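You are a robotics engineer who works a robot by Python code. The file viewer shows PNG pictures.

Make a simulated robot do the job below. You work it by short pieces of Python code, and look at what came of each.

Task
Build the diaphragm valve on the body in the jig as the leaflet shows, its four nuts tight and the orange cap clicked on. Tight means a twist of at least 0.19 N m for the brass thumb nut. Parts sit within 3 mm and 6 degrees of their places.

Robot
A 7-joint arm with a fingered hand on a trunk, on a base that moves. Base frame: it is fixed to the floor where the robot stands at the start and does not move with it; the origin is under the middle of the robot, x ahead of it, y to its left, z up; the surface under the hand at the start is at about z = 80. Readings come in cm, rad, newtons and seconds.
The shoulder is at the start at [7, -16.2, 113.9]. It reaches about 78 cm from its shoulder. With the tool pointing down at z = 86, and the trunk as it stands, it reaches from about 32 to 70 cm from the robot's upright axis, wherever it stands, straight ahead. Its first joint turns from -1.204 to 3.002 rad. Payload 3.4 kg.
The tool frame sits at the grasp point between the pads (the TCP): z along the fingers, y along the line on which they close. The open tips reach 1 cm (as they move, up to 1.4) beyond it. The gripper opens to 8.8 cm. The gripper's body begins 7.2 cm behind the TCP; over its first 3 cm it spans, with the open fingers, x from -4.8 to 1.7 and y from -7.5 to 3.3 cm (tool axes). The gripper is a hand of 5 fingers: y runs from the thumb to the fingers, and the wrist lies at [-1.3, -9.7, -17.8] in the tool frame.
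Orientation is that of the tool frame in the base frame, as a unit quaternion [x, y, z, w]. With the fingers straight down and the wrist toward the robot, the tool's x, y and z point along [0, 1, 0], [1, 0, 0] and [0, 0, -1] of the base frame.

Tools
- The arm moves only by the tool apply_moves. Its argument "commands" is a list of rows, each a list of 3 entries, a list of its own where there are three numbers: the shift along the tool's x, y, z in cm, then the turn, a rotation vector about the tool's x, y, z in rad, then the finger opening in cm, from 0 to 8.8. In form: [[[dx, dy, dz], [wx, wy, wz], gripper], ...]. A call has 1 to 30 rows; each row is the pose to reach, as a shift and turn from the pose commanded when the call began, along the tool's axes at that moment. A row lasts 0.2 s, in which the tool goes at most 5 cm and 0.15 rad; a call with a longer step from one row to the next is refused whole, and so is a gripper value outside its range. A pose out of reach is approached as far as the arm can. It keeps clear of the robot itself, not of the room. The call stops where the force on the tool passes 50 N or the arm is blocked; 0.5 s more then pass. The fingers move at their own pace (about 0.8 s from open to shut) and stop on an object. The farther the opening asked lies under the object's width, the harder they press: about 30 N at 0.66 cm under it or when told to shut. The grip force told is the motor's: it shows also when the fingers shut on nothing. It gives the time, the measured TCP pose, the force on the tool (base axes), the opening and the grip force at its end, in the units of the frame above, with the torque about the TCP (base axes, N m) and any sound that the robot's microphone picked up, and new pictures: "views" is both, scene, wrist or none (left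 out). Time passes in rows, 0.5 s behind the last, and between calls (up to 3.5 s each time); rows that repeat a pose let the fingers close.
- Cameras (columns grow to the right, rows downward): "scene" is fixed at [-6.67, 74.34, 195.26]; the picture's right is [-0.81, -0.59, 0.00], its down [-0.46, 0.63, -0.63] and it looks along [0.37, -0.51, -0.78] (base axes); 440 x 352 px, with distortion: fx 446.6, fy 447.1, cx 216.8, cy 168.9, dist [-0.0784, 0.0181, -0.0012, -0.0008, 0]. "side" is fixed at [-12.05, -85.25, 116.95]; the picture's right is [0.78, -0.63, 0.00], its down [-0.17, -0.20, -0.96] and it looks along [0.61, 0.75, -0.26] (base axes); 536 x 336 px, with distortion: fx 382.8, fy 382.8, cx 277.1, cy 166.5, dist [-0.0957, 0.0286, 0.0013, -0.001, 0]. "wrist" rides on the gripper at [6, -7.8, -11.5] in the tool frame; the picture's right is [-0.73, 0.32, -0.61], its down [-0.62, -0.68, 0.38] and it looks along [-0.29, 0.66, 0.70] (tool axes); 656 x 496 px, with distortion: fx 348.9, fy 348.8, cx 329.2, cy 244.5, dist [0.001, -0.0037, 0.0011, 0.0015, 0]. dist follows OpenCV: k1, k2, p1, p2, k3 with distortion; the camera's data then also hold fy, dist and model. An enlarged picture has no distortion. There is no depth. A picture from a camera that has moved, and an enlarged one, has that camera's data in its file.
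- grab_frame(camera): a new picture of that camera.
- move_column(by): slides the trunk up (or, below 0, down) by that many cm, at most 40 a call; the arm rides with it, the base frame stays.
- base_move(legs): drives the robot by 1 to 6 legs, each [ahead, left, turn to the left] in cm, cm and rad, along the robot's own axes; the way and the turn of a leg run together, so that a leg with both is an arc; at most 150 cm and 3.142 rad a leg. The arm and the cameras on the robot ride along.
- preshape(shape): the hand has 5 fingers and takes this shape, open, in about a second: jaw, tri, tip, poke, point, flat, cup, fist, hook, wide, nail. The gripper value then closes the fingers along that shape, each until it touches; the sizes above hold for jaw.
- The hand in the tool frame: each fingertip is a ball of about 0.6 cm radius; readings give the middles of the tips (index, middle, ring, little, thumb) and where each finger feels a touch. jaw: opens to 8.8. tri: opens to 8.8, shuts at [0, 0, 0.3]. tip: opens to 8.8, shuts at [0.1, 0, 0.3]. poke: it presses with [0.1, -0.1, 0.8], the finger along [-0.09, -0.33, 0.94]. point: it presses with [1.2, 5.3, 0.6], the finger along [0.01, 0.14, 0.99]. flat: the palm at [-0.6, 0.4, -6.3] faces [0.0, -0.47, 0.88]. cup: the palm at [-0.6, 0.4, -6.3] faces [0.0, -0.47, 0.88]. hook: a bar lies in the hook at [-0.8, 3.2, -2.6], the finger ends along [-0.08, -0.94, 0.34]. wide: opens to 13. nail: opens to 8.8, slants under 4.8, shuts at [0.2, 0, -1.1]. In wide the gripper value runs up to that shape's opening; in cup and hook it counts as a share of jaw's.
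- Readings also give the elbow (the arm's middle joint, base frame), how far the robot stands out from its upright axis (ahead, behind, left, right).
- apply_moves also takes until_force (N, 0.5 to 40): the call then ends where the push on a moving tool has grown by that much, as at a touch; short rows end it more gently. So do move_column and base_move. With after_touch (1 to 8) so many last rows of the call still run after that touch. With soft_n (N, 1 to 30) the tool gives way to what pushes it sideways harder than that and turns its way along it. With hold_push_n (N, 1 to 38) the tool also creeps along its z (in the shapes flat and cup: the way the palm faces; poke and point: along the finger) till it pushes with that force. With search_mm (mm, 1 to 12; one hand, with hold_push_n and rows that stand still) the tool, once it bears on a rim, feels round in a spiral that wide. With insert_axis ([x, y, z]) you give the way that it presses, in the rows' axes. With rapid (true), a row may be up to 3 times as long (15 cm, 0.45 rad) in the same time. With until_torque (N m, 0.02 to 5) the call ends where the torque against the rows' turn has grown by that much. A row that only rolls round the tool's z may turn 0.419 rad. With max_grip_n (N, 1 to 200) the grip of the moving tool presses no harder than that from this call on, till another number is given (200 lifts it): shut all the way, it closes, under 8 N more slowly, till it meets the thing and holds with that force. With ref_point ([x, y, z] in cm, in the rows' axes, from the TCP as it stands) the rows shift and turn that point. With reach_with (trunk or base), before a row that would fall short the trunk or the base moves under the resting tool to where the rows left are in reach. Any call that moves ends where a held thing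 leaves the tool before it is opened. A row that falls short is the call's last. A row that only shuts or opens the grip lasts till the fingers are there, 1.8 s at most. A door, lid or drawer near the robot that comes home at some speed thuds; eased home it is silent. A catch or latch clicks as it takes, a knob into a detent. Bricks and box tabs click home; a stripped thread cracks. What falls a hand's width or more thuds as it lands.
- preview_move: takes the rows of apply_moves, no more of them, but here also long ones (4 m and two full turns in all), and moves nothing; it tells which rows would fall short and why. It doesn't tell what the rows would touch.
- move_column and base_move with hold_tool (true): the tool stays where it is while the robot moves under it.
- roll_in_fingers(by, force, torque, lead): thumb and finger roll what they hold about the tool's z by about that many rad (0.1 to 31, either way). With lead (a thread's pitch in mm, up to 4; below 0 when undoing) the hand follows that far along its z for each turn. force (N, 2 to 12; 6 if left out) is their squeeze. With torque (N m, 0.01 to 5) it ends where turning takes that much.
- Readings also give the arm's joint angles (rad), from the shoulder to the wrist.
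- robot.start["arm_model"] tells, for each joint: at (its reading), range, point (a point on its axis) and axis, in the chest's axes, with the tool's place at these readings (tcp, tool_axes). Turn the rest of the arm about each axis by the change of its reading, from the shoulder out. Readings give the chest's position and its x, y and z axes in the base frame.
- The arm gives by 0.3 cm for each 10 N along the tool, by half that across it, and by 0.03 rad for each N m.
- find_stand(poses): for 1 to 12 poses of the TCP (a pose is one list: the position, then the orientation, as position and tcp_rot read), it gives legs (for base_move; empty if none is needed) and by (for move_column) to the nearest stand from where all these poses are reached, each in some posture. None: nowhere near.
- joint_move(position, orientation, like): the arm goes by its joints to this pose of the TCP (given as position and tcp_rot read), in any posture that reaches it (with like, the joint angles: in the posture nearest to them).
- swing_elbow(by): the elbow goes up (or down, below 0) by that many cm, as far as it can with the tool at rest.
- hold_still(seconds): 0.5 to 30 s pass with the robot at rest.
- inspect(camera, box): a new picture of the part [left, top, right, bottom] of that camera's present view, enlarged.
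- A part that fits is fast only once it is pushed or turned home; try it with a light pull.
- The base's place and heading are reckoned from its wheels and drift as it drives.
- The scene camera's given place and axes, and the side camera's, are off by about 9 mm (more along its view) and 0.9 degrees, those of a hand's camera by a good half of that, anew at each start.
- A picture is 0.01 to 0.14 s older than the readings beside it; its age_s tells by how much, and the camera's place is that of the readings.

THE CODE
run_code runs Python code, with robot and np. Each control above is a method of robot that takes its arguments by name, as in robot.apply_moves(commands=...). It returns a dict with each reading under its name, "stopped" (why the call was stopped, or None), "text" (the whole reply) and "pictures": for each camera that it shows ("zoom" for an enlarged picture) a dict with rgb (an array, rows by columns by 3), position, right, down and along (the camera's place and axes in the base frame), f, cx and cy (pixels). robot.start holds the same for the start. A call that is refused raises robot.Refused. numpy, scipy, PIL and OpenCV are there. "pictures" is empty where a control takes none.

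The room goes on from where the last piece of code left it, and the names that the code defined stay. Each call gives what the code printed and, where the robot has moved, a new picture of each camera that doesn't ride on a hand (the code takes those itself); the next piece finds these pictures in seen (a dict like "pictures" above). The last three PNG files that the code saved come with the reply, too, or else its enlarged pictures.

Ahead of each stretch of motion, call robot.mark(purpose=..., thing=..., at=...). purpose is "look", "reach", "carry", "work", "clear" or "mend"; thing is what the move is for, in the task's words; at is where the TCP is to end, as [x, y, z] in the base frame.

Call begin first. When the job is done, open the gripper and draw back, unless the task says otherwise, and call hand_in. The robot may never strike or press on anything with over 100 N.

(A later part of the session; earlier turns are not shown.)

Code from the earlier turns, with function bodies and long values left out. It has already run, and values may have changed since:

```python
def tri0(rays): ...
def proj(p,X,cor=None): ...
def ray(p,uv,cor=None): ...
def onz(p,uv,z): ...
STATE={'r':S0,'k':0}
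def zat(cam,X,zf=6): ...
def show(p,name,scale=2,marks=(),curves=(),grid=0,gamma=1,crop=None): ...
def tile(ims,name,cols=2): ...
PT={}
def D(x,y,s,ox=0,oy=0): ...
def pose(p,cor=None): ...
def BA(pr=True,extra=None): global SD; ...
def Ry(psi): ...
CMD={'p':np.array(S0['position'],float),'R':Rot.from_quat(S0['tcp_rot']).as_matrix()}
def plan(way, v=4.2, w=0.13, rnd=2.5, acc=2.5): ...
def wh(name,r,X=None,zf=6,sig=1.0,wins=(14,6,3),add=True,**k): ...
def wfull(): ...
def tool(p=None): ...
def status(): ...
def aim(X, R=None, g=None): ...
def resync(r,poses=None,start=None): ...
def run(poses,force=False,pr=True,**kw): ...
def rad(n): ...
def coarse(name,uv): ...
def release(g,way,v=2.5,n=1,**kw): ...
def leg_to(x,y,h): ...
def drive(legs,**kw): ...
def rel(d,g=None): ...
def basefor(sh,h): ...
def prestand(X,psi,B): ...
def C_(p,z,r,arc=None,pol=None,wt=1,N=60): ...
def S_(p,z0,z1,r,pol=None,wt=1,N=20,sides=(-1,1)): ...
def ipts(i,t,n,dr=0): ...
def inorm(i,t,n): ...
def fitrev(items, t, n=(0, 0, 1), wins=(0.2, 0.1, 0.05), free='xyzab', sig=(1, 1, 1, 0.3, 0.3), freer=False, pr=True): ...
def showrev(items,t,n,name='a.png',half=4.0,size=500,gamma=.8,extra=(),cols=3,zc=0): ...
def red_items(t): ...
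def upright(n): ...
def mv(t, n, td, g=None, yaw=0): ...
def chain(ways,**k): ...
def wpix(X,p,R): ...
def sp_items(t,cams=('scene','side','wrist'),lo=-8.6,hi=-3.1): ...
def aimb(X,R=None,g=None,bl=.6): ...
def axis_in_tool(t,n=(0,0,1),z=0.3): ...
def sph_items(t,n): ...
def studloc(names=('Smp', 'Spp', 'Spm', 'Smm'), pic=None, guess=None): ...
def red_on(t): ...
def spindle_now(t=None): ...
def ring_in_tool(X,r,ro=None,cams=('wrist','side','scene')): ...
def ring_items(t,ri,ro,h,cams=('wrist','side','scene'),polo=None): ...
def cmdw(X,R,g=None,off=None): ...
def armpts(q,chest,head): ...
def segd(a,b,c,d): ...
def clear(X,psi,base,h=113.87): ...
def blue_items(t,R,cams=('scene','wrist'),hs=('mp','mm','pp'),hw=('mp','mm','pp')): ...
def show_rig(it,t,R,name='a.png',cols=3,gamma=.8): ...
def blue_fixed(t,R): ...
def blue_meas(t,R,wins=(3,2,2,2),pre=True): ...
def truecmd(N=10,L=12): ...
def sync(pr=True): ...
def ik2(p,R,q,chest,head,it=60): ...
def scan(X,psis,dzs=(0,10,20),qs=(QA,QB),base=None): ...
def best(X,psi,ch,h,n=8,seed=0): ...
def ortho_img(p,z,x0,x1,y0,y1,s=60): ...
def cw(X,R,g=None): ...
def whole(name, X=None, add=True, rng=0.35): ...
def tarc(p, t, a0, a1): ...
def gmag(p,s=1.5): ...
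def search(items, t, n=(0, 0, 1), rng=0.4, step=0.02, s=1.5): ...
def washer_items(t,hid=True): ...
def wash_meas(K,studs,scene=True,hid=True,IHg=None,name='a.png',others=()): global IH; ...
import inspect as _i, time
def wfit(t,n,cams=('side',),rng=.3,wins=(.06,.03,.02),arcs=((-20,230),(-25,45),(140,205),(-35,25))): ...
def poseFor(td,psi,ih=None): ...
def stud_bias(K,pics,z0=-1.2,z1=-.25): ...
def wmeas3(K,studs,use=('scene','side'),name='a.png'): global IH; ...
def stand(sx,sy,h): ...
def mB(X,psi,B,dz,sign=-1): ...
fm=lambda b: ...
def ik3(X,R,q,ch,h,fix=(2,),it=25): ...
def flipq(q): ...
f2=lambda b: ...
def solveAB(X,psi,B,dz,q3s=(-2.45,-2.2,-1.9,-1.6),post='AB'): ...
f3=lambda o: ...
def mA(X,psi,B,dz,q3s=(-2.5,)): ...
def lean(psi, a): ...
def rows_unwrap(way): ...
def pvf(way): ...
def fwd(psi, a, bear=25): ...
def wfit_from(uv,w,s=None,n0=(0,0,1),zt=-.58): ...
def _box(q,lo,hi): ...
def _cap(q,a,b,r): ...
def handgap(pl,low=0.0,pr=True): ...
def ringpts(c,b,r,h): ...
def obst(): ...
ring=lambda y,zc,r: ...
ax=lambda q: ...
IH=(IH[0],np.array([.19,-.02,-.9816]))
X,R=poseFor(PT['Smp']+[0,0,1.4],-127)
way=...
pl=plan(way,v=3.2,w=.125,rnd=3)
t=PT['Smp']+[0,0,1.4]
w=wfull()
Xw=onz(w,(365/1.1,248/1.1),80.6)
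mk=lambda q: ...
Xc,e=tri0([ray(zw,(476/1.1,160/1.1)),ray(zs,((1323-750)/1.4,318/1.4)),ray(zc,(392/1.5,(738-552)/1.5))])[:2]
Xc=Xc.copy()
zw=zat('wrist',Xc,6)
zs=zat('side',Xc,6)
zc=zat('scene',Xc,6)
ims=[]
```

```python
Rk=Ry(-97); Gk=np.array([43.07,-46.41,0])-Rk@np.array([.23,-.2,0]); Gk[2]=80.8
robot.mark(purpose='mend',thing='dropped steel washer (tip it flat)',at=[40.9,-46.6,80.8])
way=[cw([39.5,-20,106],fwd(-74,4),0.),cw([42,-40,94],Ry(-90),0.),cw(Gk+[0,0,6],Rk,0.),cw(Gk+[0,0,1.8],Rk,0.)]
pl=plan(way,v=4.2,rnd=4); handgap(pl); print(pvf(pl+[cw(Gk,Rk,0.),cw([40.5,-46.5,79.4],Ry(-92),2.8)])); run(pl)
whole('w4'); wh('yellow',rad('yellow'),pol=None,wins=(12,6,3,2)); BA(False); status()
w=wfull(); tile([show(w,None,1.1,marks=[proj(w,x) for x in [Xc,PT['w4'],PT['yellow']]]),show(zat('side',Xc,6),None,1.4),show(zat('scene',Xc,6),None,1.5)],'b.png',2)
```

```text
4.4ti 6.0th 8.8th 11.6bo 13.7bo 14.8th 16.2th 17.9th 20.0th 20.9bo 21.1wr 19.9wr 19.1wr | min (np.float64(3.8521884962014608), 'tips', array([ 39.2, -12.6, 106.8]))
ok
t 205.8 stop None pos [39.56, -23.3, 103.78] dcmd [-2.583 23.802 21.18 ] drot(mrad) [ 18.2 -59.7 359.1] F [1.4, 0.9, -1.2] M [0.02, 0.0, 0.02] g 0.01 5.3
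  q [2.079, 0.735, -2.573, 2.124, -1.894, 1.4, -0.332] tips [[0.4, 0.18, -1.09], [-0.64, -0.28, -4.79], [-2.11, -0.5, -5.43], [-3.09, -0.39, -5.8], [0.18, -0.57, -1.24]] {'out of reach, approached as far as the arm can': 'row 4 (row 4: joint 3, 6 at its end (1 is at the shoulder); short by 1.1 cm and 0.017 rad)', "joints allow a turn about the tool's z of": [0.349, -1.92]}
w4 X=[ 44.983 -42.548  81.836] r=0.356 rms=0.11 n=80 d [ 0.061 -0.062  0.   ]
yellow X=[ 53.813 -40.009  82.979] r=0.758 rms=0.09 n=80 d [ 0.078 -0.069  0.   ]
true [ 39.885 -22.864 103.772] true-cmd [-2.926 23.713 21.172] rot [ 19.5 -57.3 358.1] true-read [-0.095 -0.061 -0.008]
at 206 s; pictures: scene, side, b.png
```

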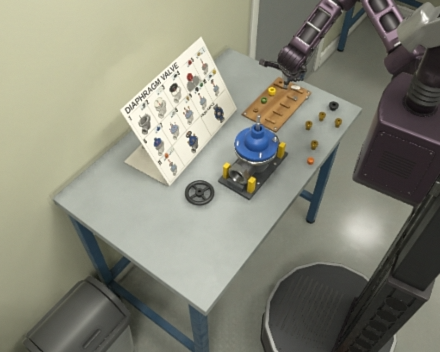

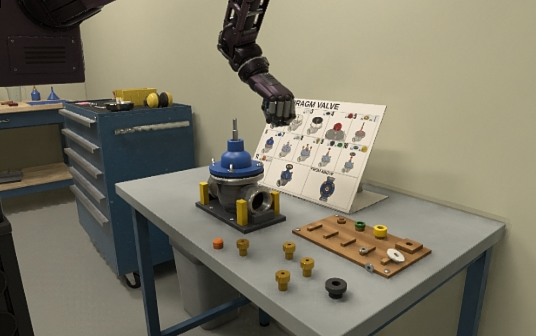

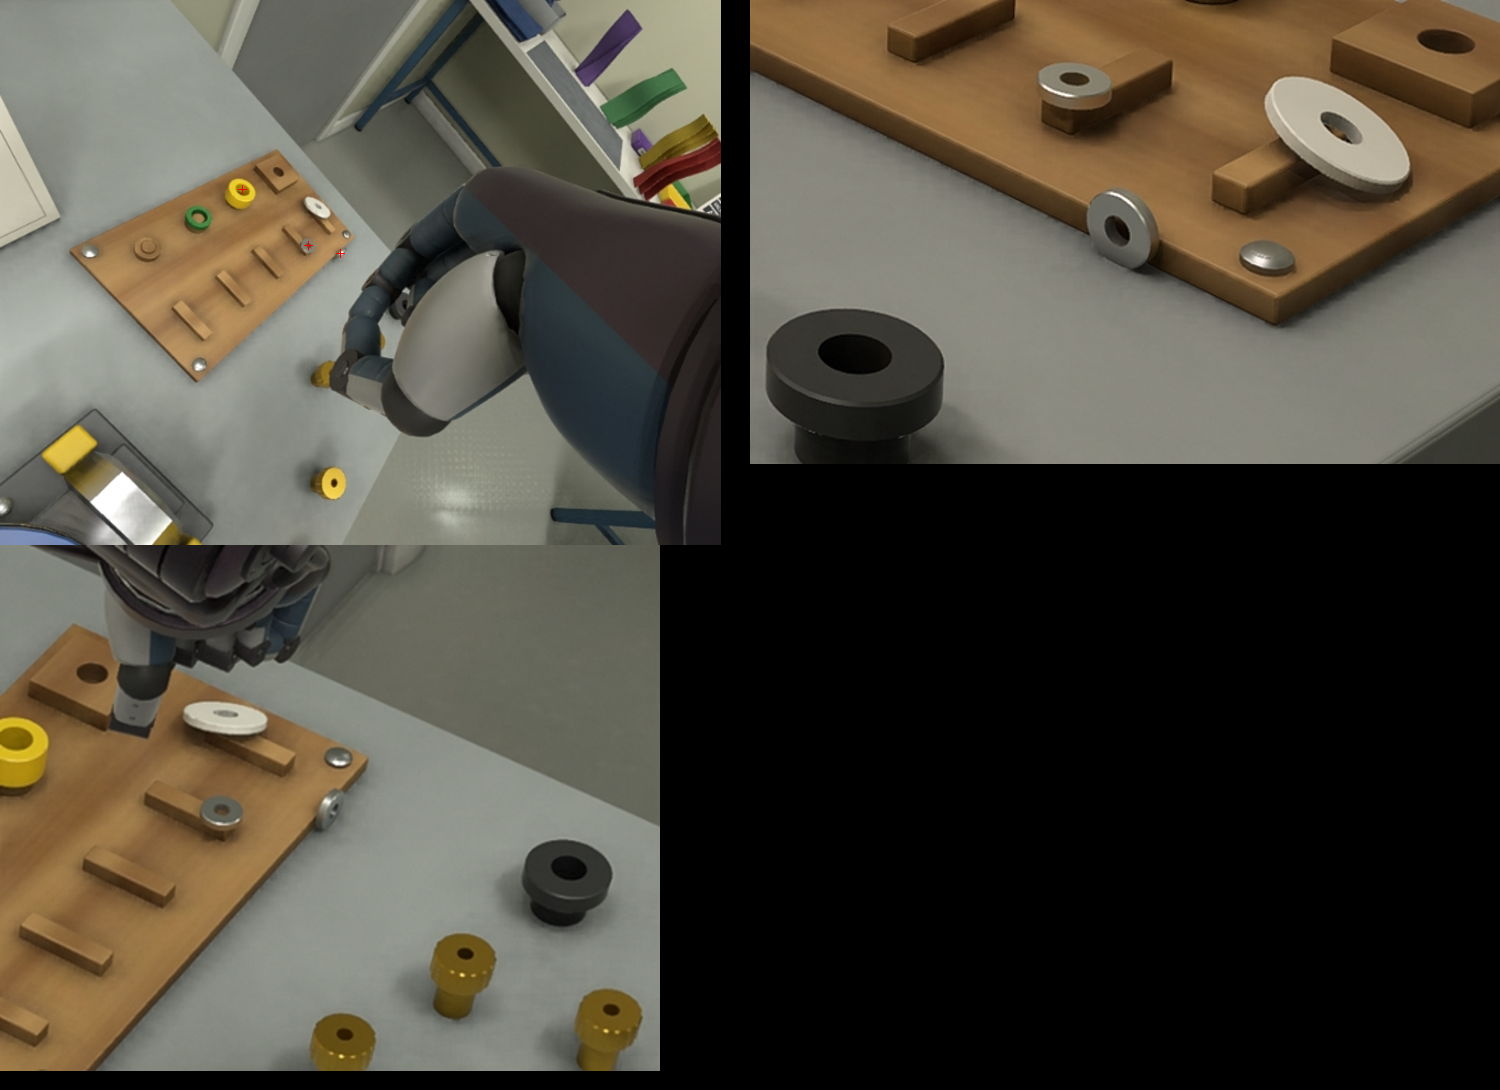

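```python
_src=_i.getsource(run).replace("if r['stopped'] or kw","if any(k.startswith('out of reach') for k in r): print('*** FELL SHORT'); resync(r); after(r,pr); sync(); raise RuntimeError('short')\n    if r['stopped'] or kw")
exec(_src)
resync(STATE['r']); sync()
def jmarg(pl,pr=True,dz=0):
    r=STATE['r']; ch=np.array(r['chest position'])+[0,0,dz]; h=r['robot x, y, heading'][2]; q=np.array(r['joint angles']); out=[]
    for p_,R_,g in pl:
        bm=None
        for d in (0,-.08,.08,-.2,.2):
            q0=q.copy(); q0[2]=np.clip(q[2]+d,-2.45,2.45); qq,e,m,el=ik3(p_,R_,q0,ch,h,it=12)
            sc=min(m.min(),.35)-.05*abs(d)-(9 if e>.05 else 0)-(1 if np.abs(qq-q).max()>1.5 else 0)
            m2=m.copy(); m2[2]=9
            sc+=.3*min(m2.min(),.35)
            if bm is None or sc>bm[0]: bm=(sc,qq,m2,e)
        q=bm[1]; out.append((bm[2].min() if bm[3]<.05 else -9,int(bm[2].argmin())+1,q.copy()))
    if pr: print('jm',' '.join('%.2f/%d'%a[:2] for a in out),'q',np.round(q,2))
    return min(a[0] for a in out)
print(STATE['r']['chest position'])
for way in ([cw([41,-30,99],fwd(-72,10,80),0.),cw([42.5,-42,91],Ry(-86),0.),cw(Gk+[0,0,5],Rk,0.),cw(Gk+[0,0,1.8],Rk,0.)],
            [cw([42,-28,99],fwd(-68,10,80),0.),cw([43,-42,90],fwd(-84,5,80),0.),cw(Gk+[0,0,5],Rk,0.),cw(Gk+[0,0,1.8],Rk,0.)]):
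    pl=plan(way,v=4.0,rnd=4); jmarg(pl+[cw(Gk,Rk,0.),cw([40.5,-46.5,79.4],Ry(-92),2.8)]); print(pvf(pl))
```

```text
sync [-0.087  0.099 -0.284] [ 2.3  3.  -0.6] 0.013 14
[-5.51, -0.03, 129.63]
jm -0.05/6 0.02/6 0.13/6 0.14/6 0.17/6 0.22/6 0.26/6 0.32/6 0.40/6 0.44/6 0.48/6 0.53/6 q [ 1.09  0.88 -2.21  0.96 -2.03  0.89 -0.78]
ok
jm -0.04/6 0.05/6 0.13/6 0.18/6 0.23/6 0.26/6 0.29/6 0.33/6 0.35/6 0.40/6 0.44/6 0.48/6 0.53/6 q [ 1.09  0.88 -2.21  0.96 -2.03  0.89 -0.78]
ok
at 206 s; pictures: scene, side
```

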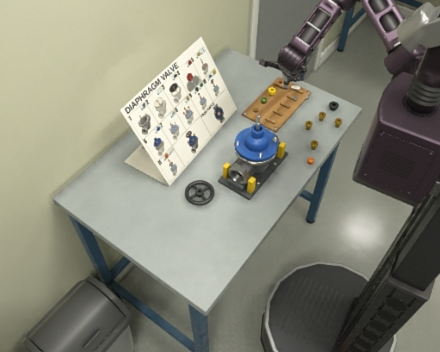

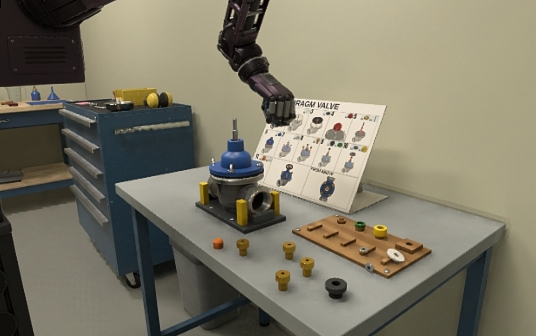

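```python
run(pl)
whole('w4'); wh('yellow',rad('yellow'),pol=None,wins=(12,6,3,2)); BA(False); status()
w=wfull(); tile([show(w,None,1.1,marks=[proj(w,x) for x in [Xc,PT['w4'],PT['yellow']]]),show(zat('side',Xc,6),None,1.4),show(zat('scene',Xc,6),None,1.5)],'b.png',2)
```

```text
t 208.6 stop None pos [42.14, -47.23, 82.31] dcmd [-0.01  -0.124 -0.29 ] drot(mrad) [ 0.   0.  -1.5] F [0.6, 0.4, 0.5] M [-0.01, 0.0, -0.02] g 0.01 5.1
  q [1.171, 0.883, -2.161, 0.944, -1.957, 1.009, -0.85] tips [[0.4, 0.18, -1.09], [-0.64, -0.28, -4.79], [-2.11, -0.5, -5.43], [-3.09, -0.39, -5.8], [0.18, -0.57, -1.24]] {"joints allow a turn about the tool's z of": [0.349, -2.094]}
w4 X=[ 44.854 -42.462  81.838] r=0.356 rms=0.48 n=76 d [-0.07   0.026  0.   ]
yellow X=[ 53.737 -39.942  82.982] r=0.747 rms=99.00 n=0 d [0. 0. 0.]
true [ 42.794 -46.633  82.295] true-cmd [-0.029 -0.045 -0.305] rot [ 0.1  0.9 -1. ] true-read [-0.021  0.079 -0.015]
at 209 s; pictures: scene, side, b.png
```

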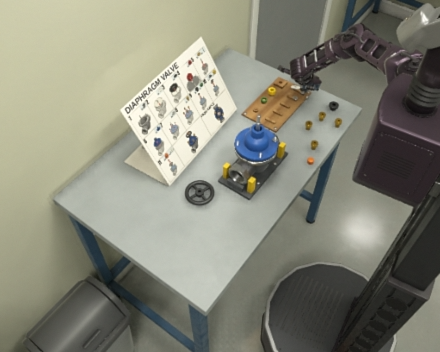

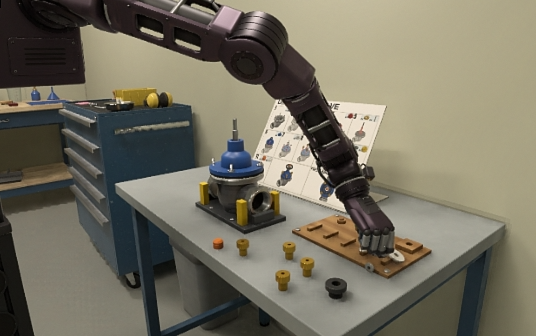

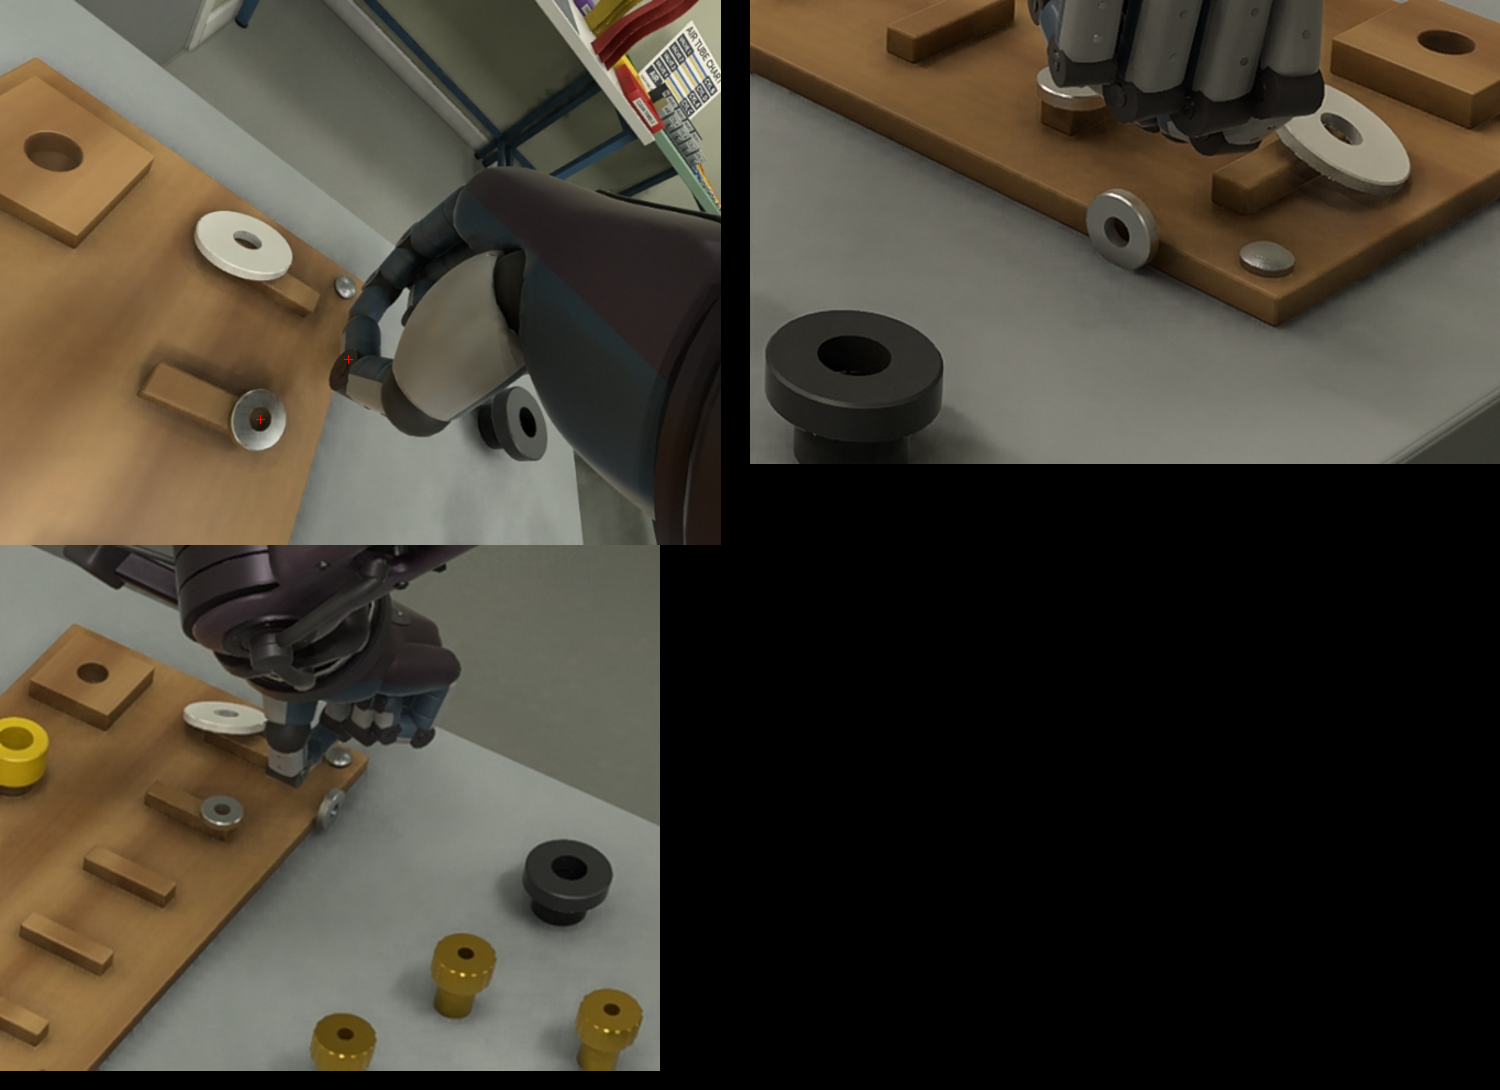

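```python
Dg=np.array([47.2,-47.9,81.7]); DP=[zat('wrist',Dg,4),zat('side',Dg,6),zat('scene',Dg,6)]
G1=Gk.copy(); G1[2]=80.95
pl=chain([([cw(G1,Rk,0.)],dict(v=.7,acc=1.2)),([cw(G1+[-1.5,0,0],Rk,0.)],dict(v=.32,acc=1)),([cw([40.45,-46.55,81.0],Ry(-92),2.8)],dict(v=.4,acc=1))])
print([round(x[2],1) for x in pl]); run(pl,until_force=4); status()
W=np.array([40.65,-46.4,80.18])
tile([show(zat('wrist',W,3),None,1.1),show(zat('side',W,6),None,1.4)],'b.png',2)
```

```text
[0.0, 0.0, 0.0, 0.0, 0.0, 0.0, 0.0, 0.0, 0.9, 1.9, 2.8]
t 211.4 stop None pos [39.56, -47.01, 81.08] dcmd [-0.217  0.033  0.08 ] drot(mrad) [0.  0.  1.4] F [-0.2, 0.4, 0.3] M [0.0, 0.02, -0.01] g 2.83 0.0
  q [1.159, 0.948, -2.197, 1.086, -2.084, 0.955, -0.764] tips [[0.05, 1.97, -1.12], [-0.77, -0.26, -3.9], [-2.13, -0.63, -4.73], [-3.04, -0.57, -5.31], [0.14, -2.02, -1.26]] {"joints allow a turn about the tool's z of": [0.698, -0.873]}
true [ 40.346 -46.5    80.962] true-cmd [-0.104  0.05  -0.038] rot [-0.5  4.3  0.2] true-read [ 0.113  0.019 -0.118]
at 211 s; pictures: scene, side, b.png
```

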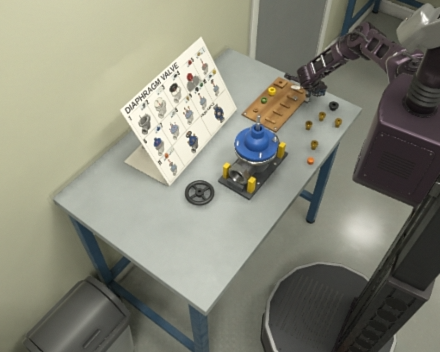

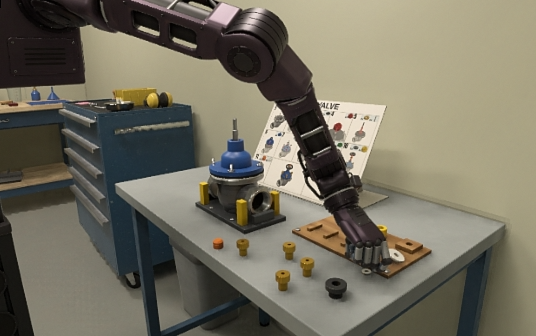

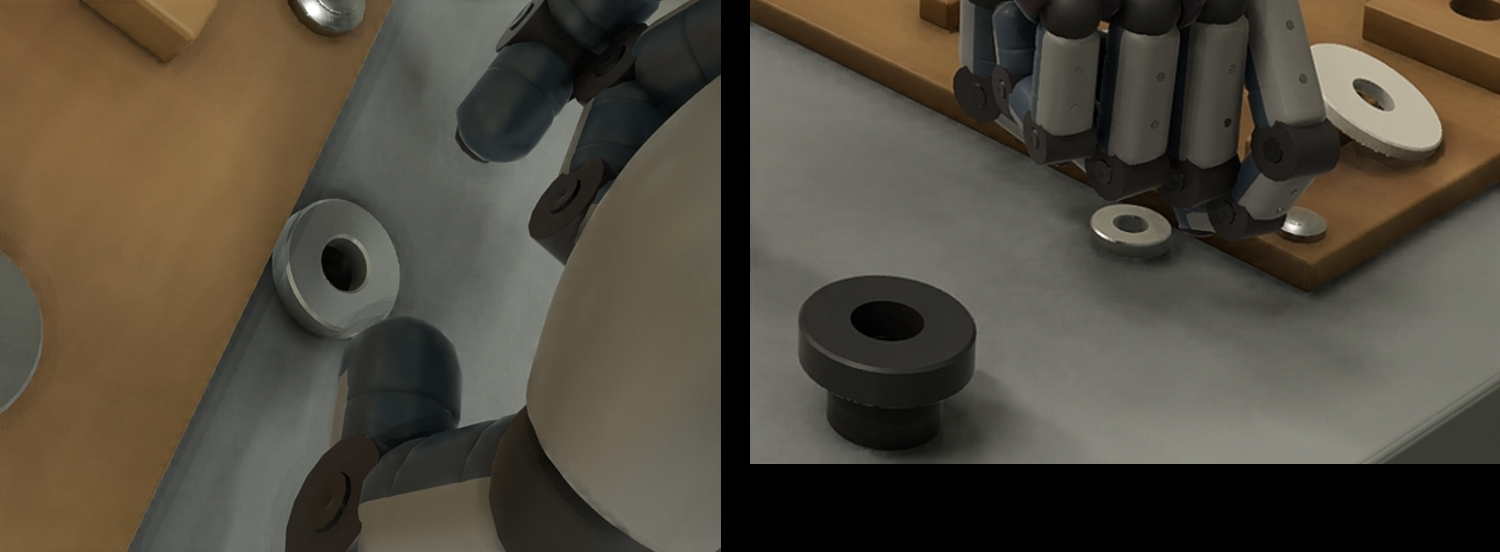

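```python
whole('w4'); BA(False); p,Rt=status(); PT['wd']=W.copy(); f=whole('wd',add=False,rng=.5); W=f['X'].copy(); print('in tool',Rt.T@(W-p))
Rp=Ry(-93); G=W-Rp[:,0]*.25+Rp[:,1]*.1; G[2]=79.15
c=aim(G,Rp); c0=cw(G,Rp); c=((c[0]+c0[0])/2,c[1],2.8); print(G)
robot.mark(purpose='mend',thing='dropped steel washer (pick it up)',at=np.round(G+[0,0,.35],1).tolist())
r=run(chain([([(c[0]+[0,0,1.4],c[1],2.8)],dict(v=.3,acc=1)),([c],dict(v=.3,acc=1))]),until_force=3)
c=(CMD['p'].copy(),CMD['R'],2.8); r=run([c]*2,hold_push_n=3)
whole('w4'); BA(False); p,Rt=status(); PT['wd']=W.copy(); f=whole('wd',add=False); print('in tool',Rt.T@(f['X']-p))
tile([show(zat('wrist',W,3),None,1.1),show(zat('side',W,6),None,1.4)],'b.png',2)
```

```text
w4 X=[ 44.968 -42.407  81.839] r=0.356 rms=0.46 n=51 d [0.055 0.079 0.   ]
true [ 40.298 -46.561  80.986] true-cmd [-0.145 -0.006 -0.014] rot [-0.6  4.4  0.2] true-read [ 0.072 -0.037 -0.094]
wd X=[ 40.888 -46.466  80.18 ] r=0.356 rms=0.56 n=77 d [ 0.238 -0.066  0.   ]
in tool [ 0.59  -0.115  0.803]
[ 40.633 -46.553  79.15 ]
t 213.6 stop stopped in row 7: the force on the tool changed by as much as was asked; the commanded pose now lies on the row's line, as far along as the tool got pos [40.04, -47.06, 79.54] dcmd [ 0.001 -0.018 -0.15 ] drot(mrad) [-0.7 -3.6 -1. ] F [-0.3, -1.0, 2.0] M [-0.01, -0.03, -0.01] g 2.83 0.0
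  q [1.101, 0.895, -2.18, 0.981, -2.047, 0.916, -0.775] tips [[0.05, 1.97, -1.12], [-0.77, -0.26, -3.9], [-2.13, -0.63, -4.73], [-3.04, -0.57, -5.31], [0.08, -2.12, -1.24]] {'touch': [[0.41, 1.61, -0.44], None, None, None, None], "joints allow a turn about the tool's z of": [0.524, -0.873], 'stopped in row 7': "the force on the tool changed by as much as was asked; the commanded pose now lies on the row's line, as far along as the tool got"}
t 214.5 stop None pos [40.03, -47.08, 79.52] dcmd [-0.1   0.13 -0.15] drot(mrad) [0. 0. 0.] F [-0.6, -0.8, 4.6] M [-0.03, 0.01, 0.01] g 2.82 0.0
  q [1.1, 0.894, -2.178, 0.977, -2.047, 0.916, -0.777] tips [[0.05, 1.97, -1.12], [-0.77, -0.26, -3.9], [-2.13, -0.63, -4.73], [-3.04, -0.57, -5.31], [0.08, -2.12, -1.24]] {'mean force': [-0.2, -0.19, 2.91], 'touch': [[0.48, 1.7, -0.44], None, None, None, None], "joints allow a turn about the tool's z of": [0.524, -0.873]}
w4 X=[ 44.819 -42.403  81.837] r=0.356 rms=0.37 n=34 d [-0.098  0.074  0.   ]
true [ 40.639 -46.52   79.555] true-cmd [-0.159  0.197 -0.115] rot [-1.9 -1.5  1.4] true-read [-0.058  0.068  0.035]
wd X=[ 40.788 -46.404  80.18 ] r=0.356 rms=0.44 n=52 d [-0.1    0.062  0.   ]
in tool [ 0.149 -0.122 -0.624]
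at 215 s; pictures: scene, side, b.png
```

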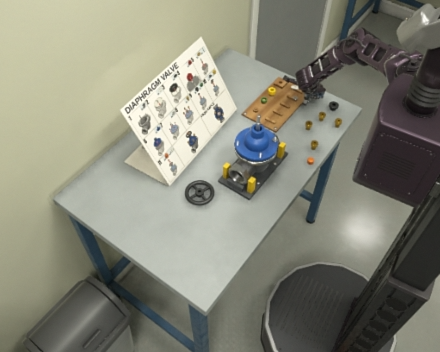

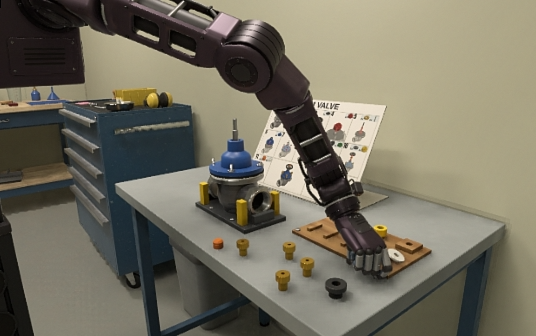

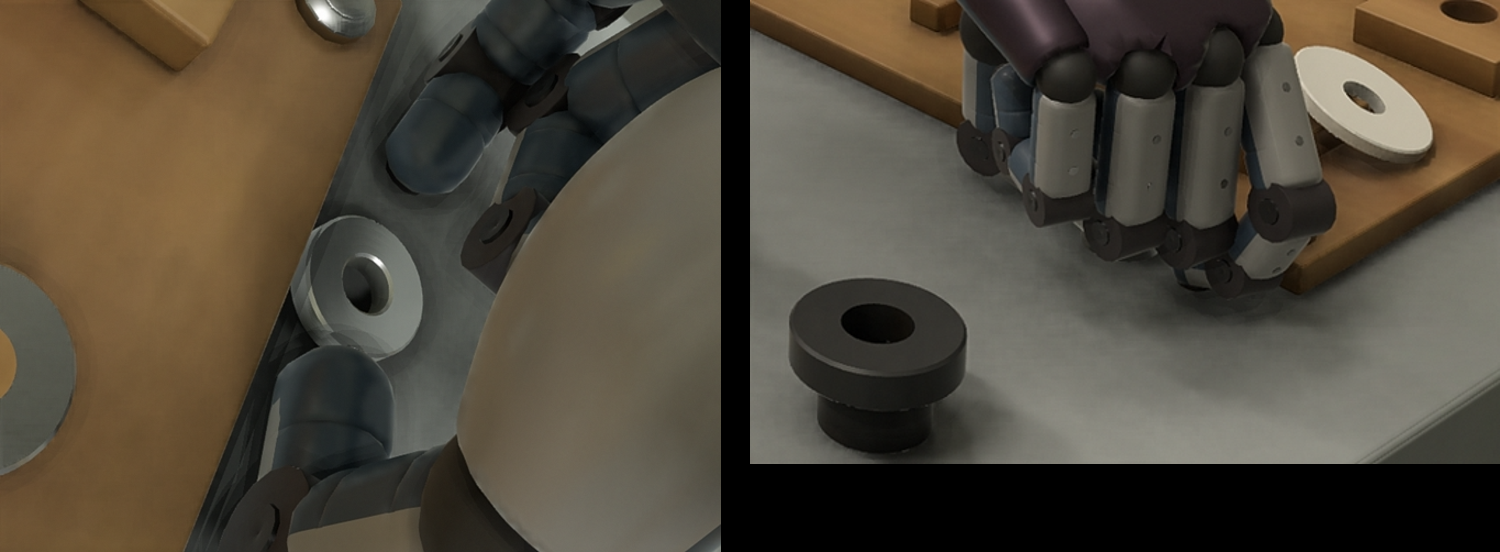

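```python
c=(CMD['p'].copy(),CMD['R'],0.); r=run([c]*2,hold_push_n=3,max_grip_n=5)
sync(); p0=CMD['p'].copy(); Rp=Ry(-90)
robot.mark(purpose='mend',thing='dropped steel washer (onto a rib, for a firmer grip)',at=[46.1,-37.5,81.3])
T=np.array([46.3,-37.33,81.85]); G=T-Rp@np.array([.22,-.18,-.58])
pl=plan([(p0+[0,0,2.7],CMD['R'],0.),cw([41.5,-41,82.5],Ry(-91),0.),cw(G+[-1.5,0,1.2],Rp,0.),cw(G+[0,0,.8],Rp,0.)],v=1.3,rnd=1.2,acc=2); print(len(pl)); jmarg(pl); run(pl)
wh('green',rad('green'),pol=None,wins=(12,6,3,2)); wh('yellow',rad('yellow'),pol=None,wins=(12,6,3,2)); BA(False)
p,Rt=status(); t=p+Rt@np.array([.25,-.18,-.58]); w=zat('wrist',t,6); s=zat('side',t,6); tile([show(w,None,1.2,grid=50),show(s,None,1.4)],'a.png',2)
```

```text
t 215.7 stop None pos [40.03, -47.22, 79.62] dcmd [-0.1   0.13 -0.15] drot(mrad) [0. 0. 0.] F [-0.7, 0.4, 1.5] M [0.01, -0.02, 0.01] g 1.5 0.0
  q [1.101, 0.894, -2.178, 0.981, -2.047, 0.916, -0.777] tips [[0.33, 0.87, -1.09], [-0.77, -0.26, -3.9], [-2.13, -0.63, -4.73], [-3.04, -0.57, -5.31], [0.2, -1.96, -1.17]] {'mean force': [-0.09, -0.47, 1.72], 'touch': [[0.47, 0.44, -0.55], None, None, None, [0.04, -1.44, -0.8]], "joints allow a turn about the tool's z of": [0.524, -0.873]}
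sync [-0.073  0.261 -0.34 ] [-2.9  5.7  1.1] 0.017 14
13
jm 0.48/6 0.45/6 0.42/6 0.39/6 0.37/6 0.35/6 0.32/6 0.34/6 0.33/6 0.33/6 0.32/6 0.34/6 0.35/6 q [ 1.25  0.73 -2.26  1.05 -1.97  1.06 -0.72]
t 218.8 stop None pos [45.47, -38.16, 81.96] dcmd [-0.038 -0.102 -0.11 ] drot(mrad) [-2.   0.  -1.5] F [0.1, 0.4, -0.2] M [0.03, 0.01, -0.01] g 0.91 4.9
  q [1.173, 0.766, -2.079, 1.045, -2.084, 1.133, -0.761] tips [[0.24, 0.77, -1.02], [-0.73, -0.22, -4.72], [-2.12, -0.39, -5.39], [-2.96, -0.51, -5.87], [0.25, -1.52, -1.06]] {'touch': [[0.01, 0.5, -0.54], None, None, None, [-0.14, -1.17, -0.41]], "joints allow a turn about the tool's z of": [0.524, -2.443]}
green X=[ 53.72  -34.4    82.232] r=0.754 rms=0.23 n=80 d [-0.005  0.027  0.   ]
yellow X=[ 53.726 -39.948  82.98 ] r=0.764 rms=0.14 n=80 d [-0.002 -0.014  0.   ]
true [ 46.052 -37.598  81.959] true-cmd [-0.026 -0.084 -0.111] rot [ 0.4 -0.1 -0.4] true-read [ 0.011  0.018 -0.001]
at 219 s; pictures: scene, side, a.png
```

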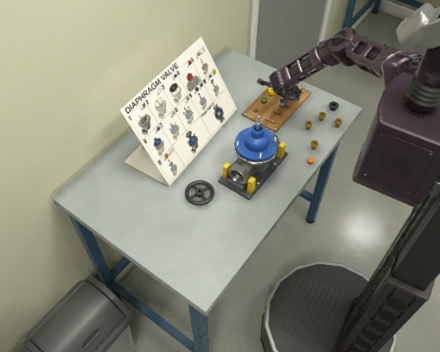

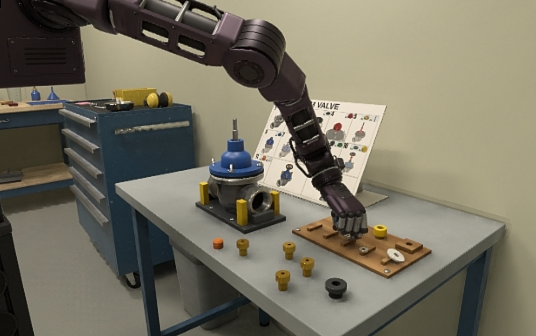

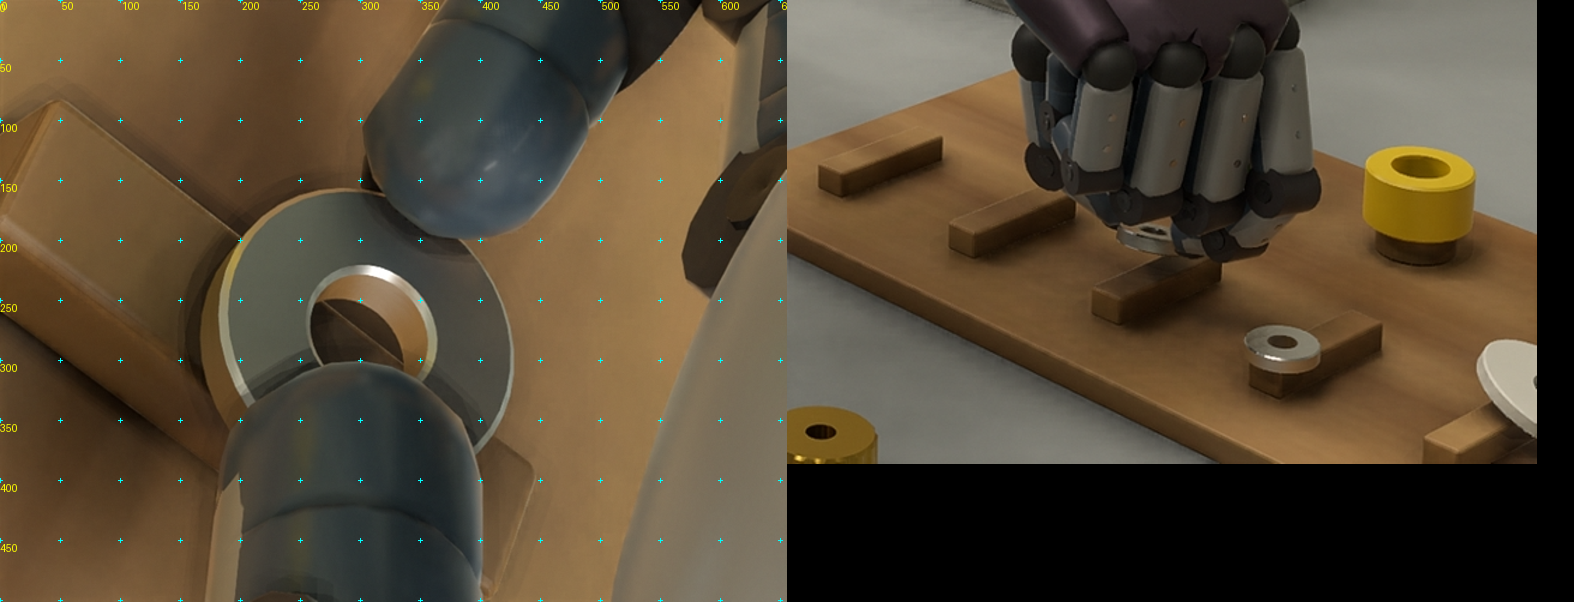

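```python
def wfit2(uv,w,n0,zt=-.58,flip=True,name='a.png'):
    p,Rt=tool(); o,v=ray(w,uv); t0=o+v*((zt-Rt[:,2]@(o-p))/(Rt[:,2]@v))
    it=[C_(w,0,.858,[tarc(w,t0,-30,55),tarc(w,t0,135,215)],None,N=70),C_(w,-.40,.89,[tarc(w,t0,-35,10)],None,wt=.7,N=25),C_(w,0,.43,[tarc(w,t0,-20,230)],None,N=60)]
    t,n=fitrev(it,t0,n0,wins=(.05,.035,.025,.02),sig=(1,1,.3,.3,.3),freer=True)
    showrev(it,t,n,name,half=1.8,size=600); return (Rt.T@(t-p),Rt.T@n)
IH=wfit2((310,275),w,Rt@np.array([.24,0,-.97])); print(IH, p+Rt@IH[0])
E=np.array([44.3,-37.33,81.45]); zs=zat('side',E,6); zc=zat('scene',E,6)
rib=np.array([[44.3,-37.83,81.45],[44.3,-36.83,81.45],[44.3,-37.83,80.65],[44.3,-36.83,80.65],[48.3,-37.83,81.45],[48.3,-36.83,81.45]])
wz=zat('wrist',E+[2,0,0],3)
tile([show(zs,None,3,marks=[proj(zs,x) for x in rib],crop=(180,100,420,260)),show(wz,None,1.1,marks=[proj(wz,x) for x in rib])],'b.png',2)
```

```text
rev [ 46.179 -37.418  82.175] tilt deg [13.85  3.03] wrc52/69:0.05 wrc24/25:0.11 wrc51/60:0.03 ('r', array([0.881, 0.912, 0.41 ]))
(array([ 0.126, -0.181, -0.216]), array([ 0.242, -0.053, -0.969])) [ 46.179 -37.418  82.175]
at 219 s; pictures: a.png, b.png
```

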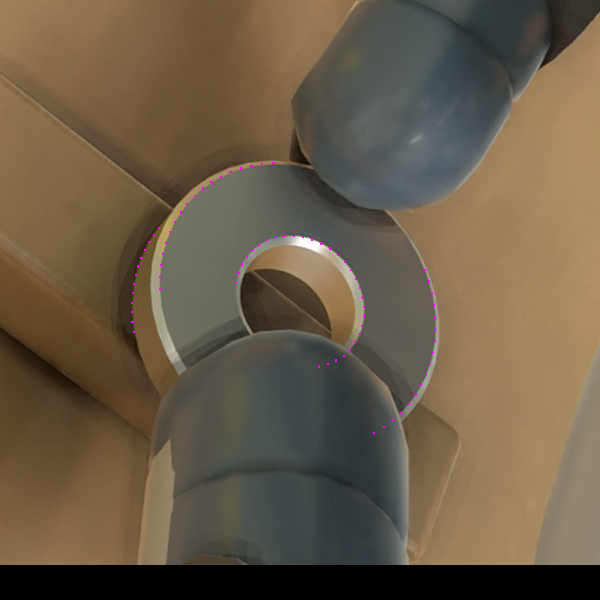

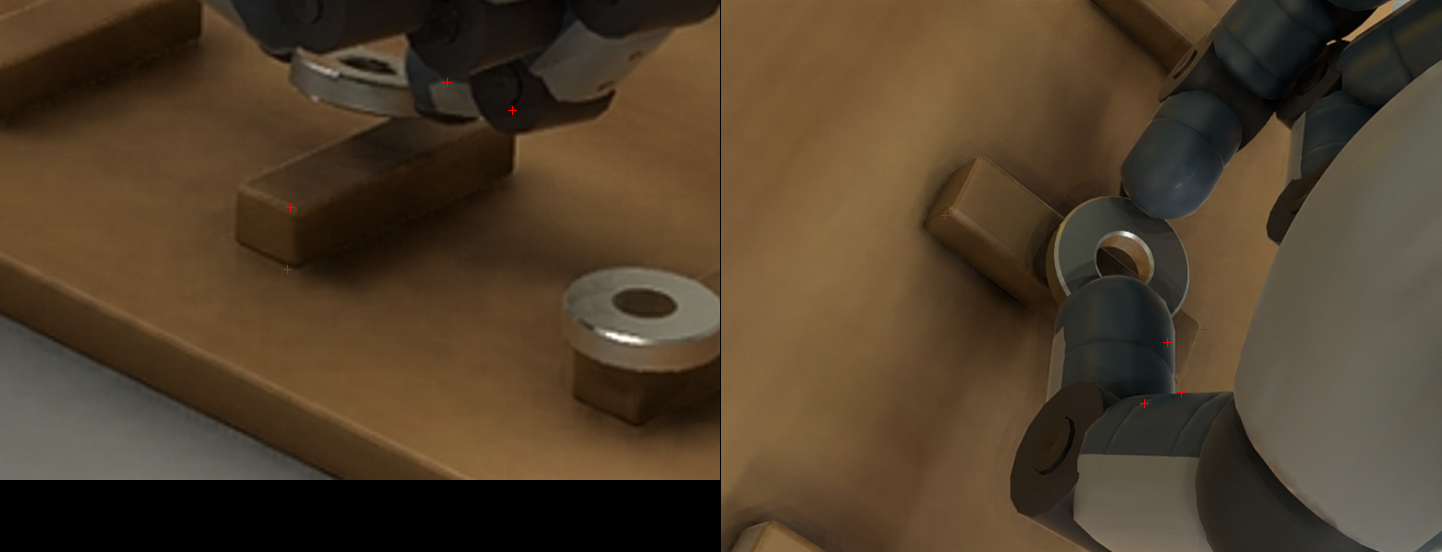

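```python
t0=p+Rt@np.array([.22,-.35,-.52]); n0=Rt@IH[1]
it=[C_(w,0,.858,[tarc(w,t0,-30,55),tarc(w,t0,135,215)],None,N=70),C_(w,-.40,.89,[tarc(w,t0,-35,10)],None,wt=.7,N=25),C_(w,0,.40,[tarc(w,t0,-20,200)],None,N=60),C_(s,-.4,.89,[(-70,20)],None,wt=1.5,N=24)]
t,n=fitrev(it,t0,n0,wins=(.06,.04,.025,.02),sig=(1,1,.3,.3,.3)); showrev(it,t,n,'a.png',half=1.8,size=600)
IH=(Rt.T@(t-p),Rt.T@n); print(IH)
for uv,z in (((297,207),81.45),((238,189),81.45),((297,265),80.65),((237,241),80.65)): print(onz(zs,D(uv[0]+540,uv[1]+300,3),z))
for uv,z in (((950-721,206),81.45),((979-721,156),81.45)): print(onz(wz,D(uv[0],uv[1],1.1),z))
cm=IH[0]-.2*IH[1]
for a in (12,20,26):
    Rl=lean(-88,-a); print(a,np.round(Rl@IH[1],2)); pl=[cw(np.array([x,-37.36,z])-Rl@cm,Rl,0.) for x,z in ((43.3,82.5),(43.4,81.5),(44.1,82.05),(44.9,81.8))]; jmarg(pl); print(pvf(pl))
```

```text
rev [ 46.331 -37.199  82.489] tilt deg [13.95  2.42] wrc63/69:0.09 wrc25/25:0.31 wrc59/60:0.04 sic18/24:0.23 
(array([ 0.279, -0.399, -0.53 ]), array([ 0.244, -0.043, -0.969]))
[ 44.361 -37.881  81.45 ]
[ 44.189 -37.123  81.45 ]
[ 44.469 -37.824  80.65 ]
[ 44.397 -36.957  80.65 ]
[ 48.311 -36.972  81.45 ]
[ 48.306 -37.815  81.45 ]
12 [0.44 0.06 0.9 ]
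jm 0.26/6 0.28/6 0.27/6 0.28/6 q [ 1.21  0.64 -2.28  0.86 -1.77  1.13 -1.03]
ok
20 [0.56 0.06 0.83]
jm 0.18/6 0.23/6 0.22/6 0.22/6 q [ 1.15  0.51 -2.36  0.55 -1.53  1.19 -1.32]
ok
26 [0.64 0.07 0.76]
jm 0.11/6 0.14/6 0.14/6 -9.00/6 q [ 1.06  0.4  -2.36  0.27 -1.41  1.28 -1.55]
would fall short: row 4 (row 4: the arm is stretched; short by 0.9 cm and 0.0 rad; the last pose is in reach with the trunk moved by -15.0 cm; with re
at 219 s; pictures: scene, side, a.png
```

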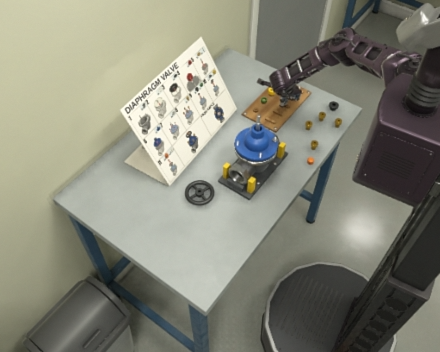

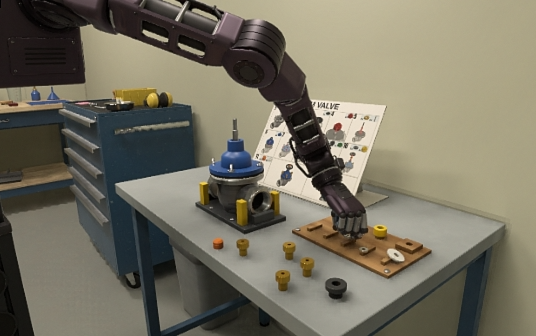

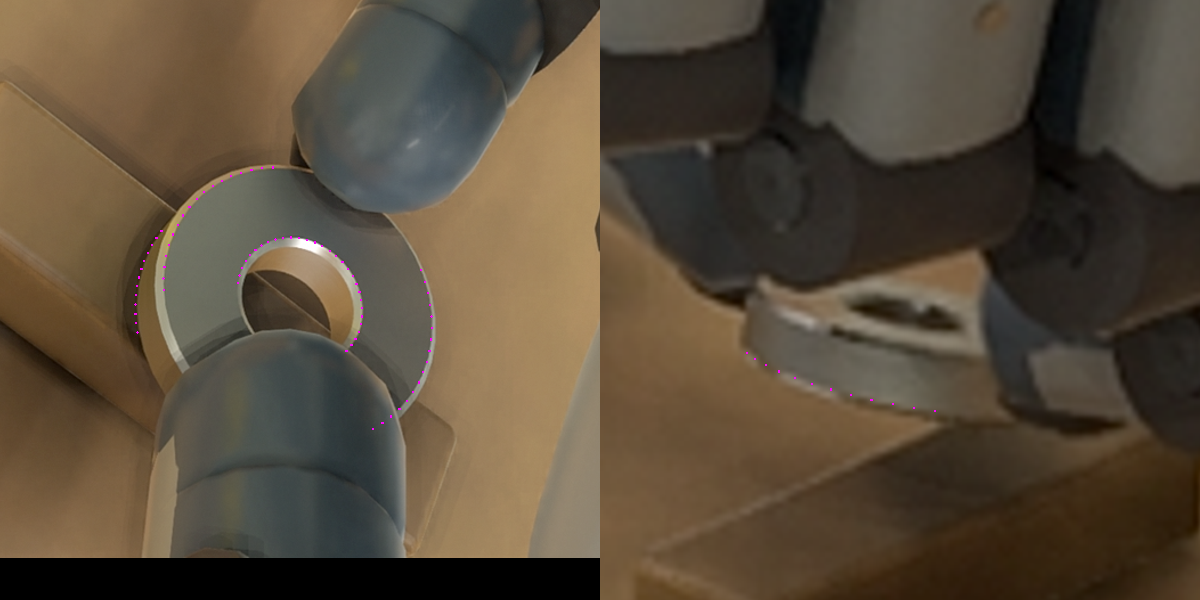

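```python
Rl=lean(-88,-20); yc=-37.38
cp=lambda x,z,R=Rl:cw(np.array([x,yc,z])-R@cm,R,0.)
robot.mark(purpose='mend',thing='dropped steel washer (turn it right side up on the rib)',at=np.round(np.array([44.9,yc,81.8])-Rl@cm,1).tolist())
pl=plan([cp(43.3,82.6,lean(-88,-17)),cp(43.15,81.65)],v=.8,w=.05,rnd=.6,acc=1.5); print(len(pl)); run(pl,until_force=4)
def wlook(name='a.png',uvn=None):
    global IH
    w_=wfull()
    for n_ in ('green','yellow'):
        u=proj(w_,PT[n_])
        if 30<u[0]<626 and 30<u[1]<466: wh(n_,rad(n_),pol=None,wins=(12,6,3,2))
    BA(False); p,Rt=status(); t=p+Rt@IH[0]; return p,Rt,zat('wrist',t,5),zat('side',t,6),zat('scene',t,6)
p,Rt,w,s,a=wlook(); t0=p+Rt@IH[0]; n0=Rt@IH[1]
it=[C_(w,0,.858,[tarc(w,t0,-30,55),tarc(w,t0,135,215)],None,N=70),C_(w,-.40,.89,[tarc(w,t0,-35,10)],None,wt=.7,N=25),C_(w,0,.40,[tarc(w,t0,-20,200)],None,N=60)]
t,n=fitrev(it,t0,n0,wins=(.06,.04,.025,.02),sig=(.3,.3,.1,.3,.3)); IH=(Rt.T@(t-p),Rt.T@n); print(IH,'centre',t-.2*n,'theta',np.degrees(np.arctan2(n[0],n[2])))
tile([show(w,None,1.1,curves=[proj(w,ipts(i,t,n,0)) for i in it]),show(s,None,3,crop=(150,80,400,260)),show(a,None,3,crop=(110,90,330,260))],'a.png',2)
```

```text
8
t 221.0 stop None pos [42.18, -38.23, 81.34] dcmd [-0.079  0.062 -0.073] drot(mrad) [2.9 3.  3.4] F [0.0, 0.0, -0.1] M [0.02, -0.01, -0.02] g 0.91 4.7
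  q [1.115, 0.641, -2.059, 0.77, -1.855, 1.295, -1.203] tips [[0.24, 0.77, -1.02], [-0.73, -0.22, -4.72], [-2.12, -0.39, -5.39], [-2.96, -0.51, -5.87], [0.25, -1.52, -1.06]] {'touch': [[-0.1, 0.46, -0.46], None, None, None, [-0.07, -1.19, -0.44]], "joints allow a turn about the tool's z of": [0.175, -1.396]}
green X=[ 53.694 -34.388  82.235] r=0.741 rms=99.00 n=0 d [-0.027  0.033  0.   ]
true [ 42.661 -37.677  81.289] true-cmd [-0.171  0.105 -0.124] rot [4.  2.5 2.6] true-read [-0.091  0.044 -0.051]
rev [ 43.06  -37.294  81.655] tilt deg [32.88  4.46] wrc50/69:0.05 wrc25/25:0.18 wrc54/60:0.04 
(array([ 0.262, -0.369, -0.484]), array([ 0.261, -0.06 , -0.964])) centre [ 42.945 -37.31   81.492] theta 35.146544692320276
at 221 s; pictures: scene, side, a.png
```

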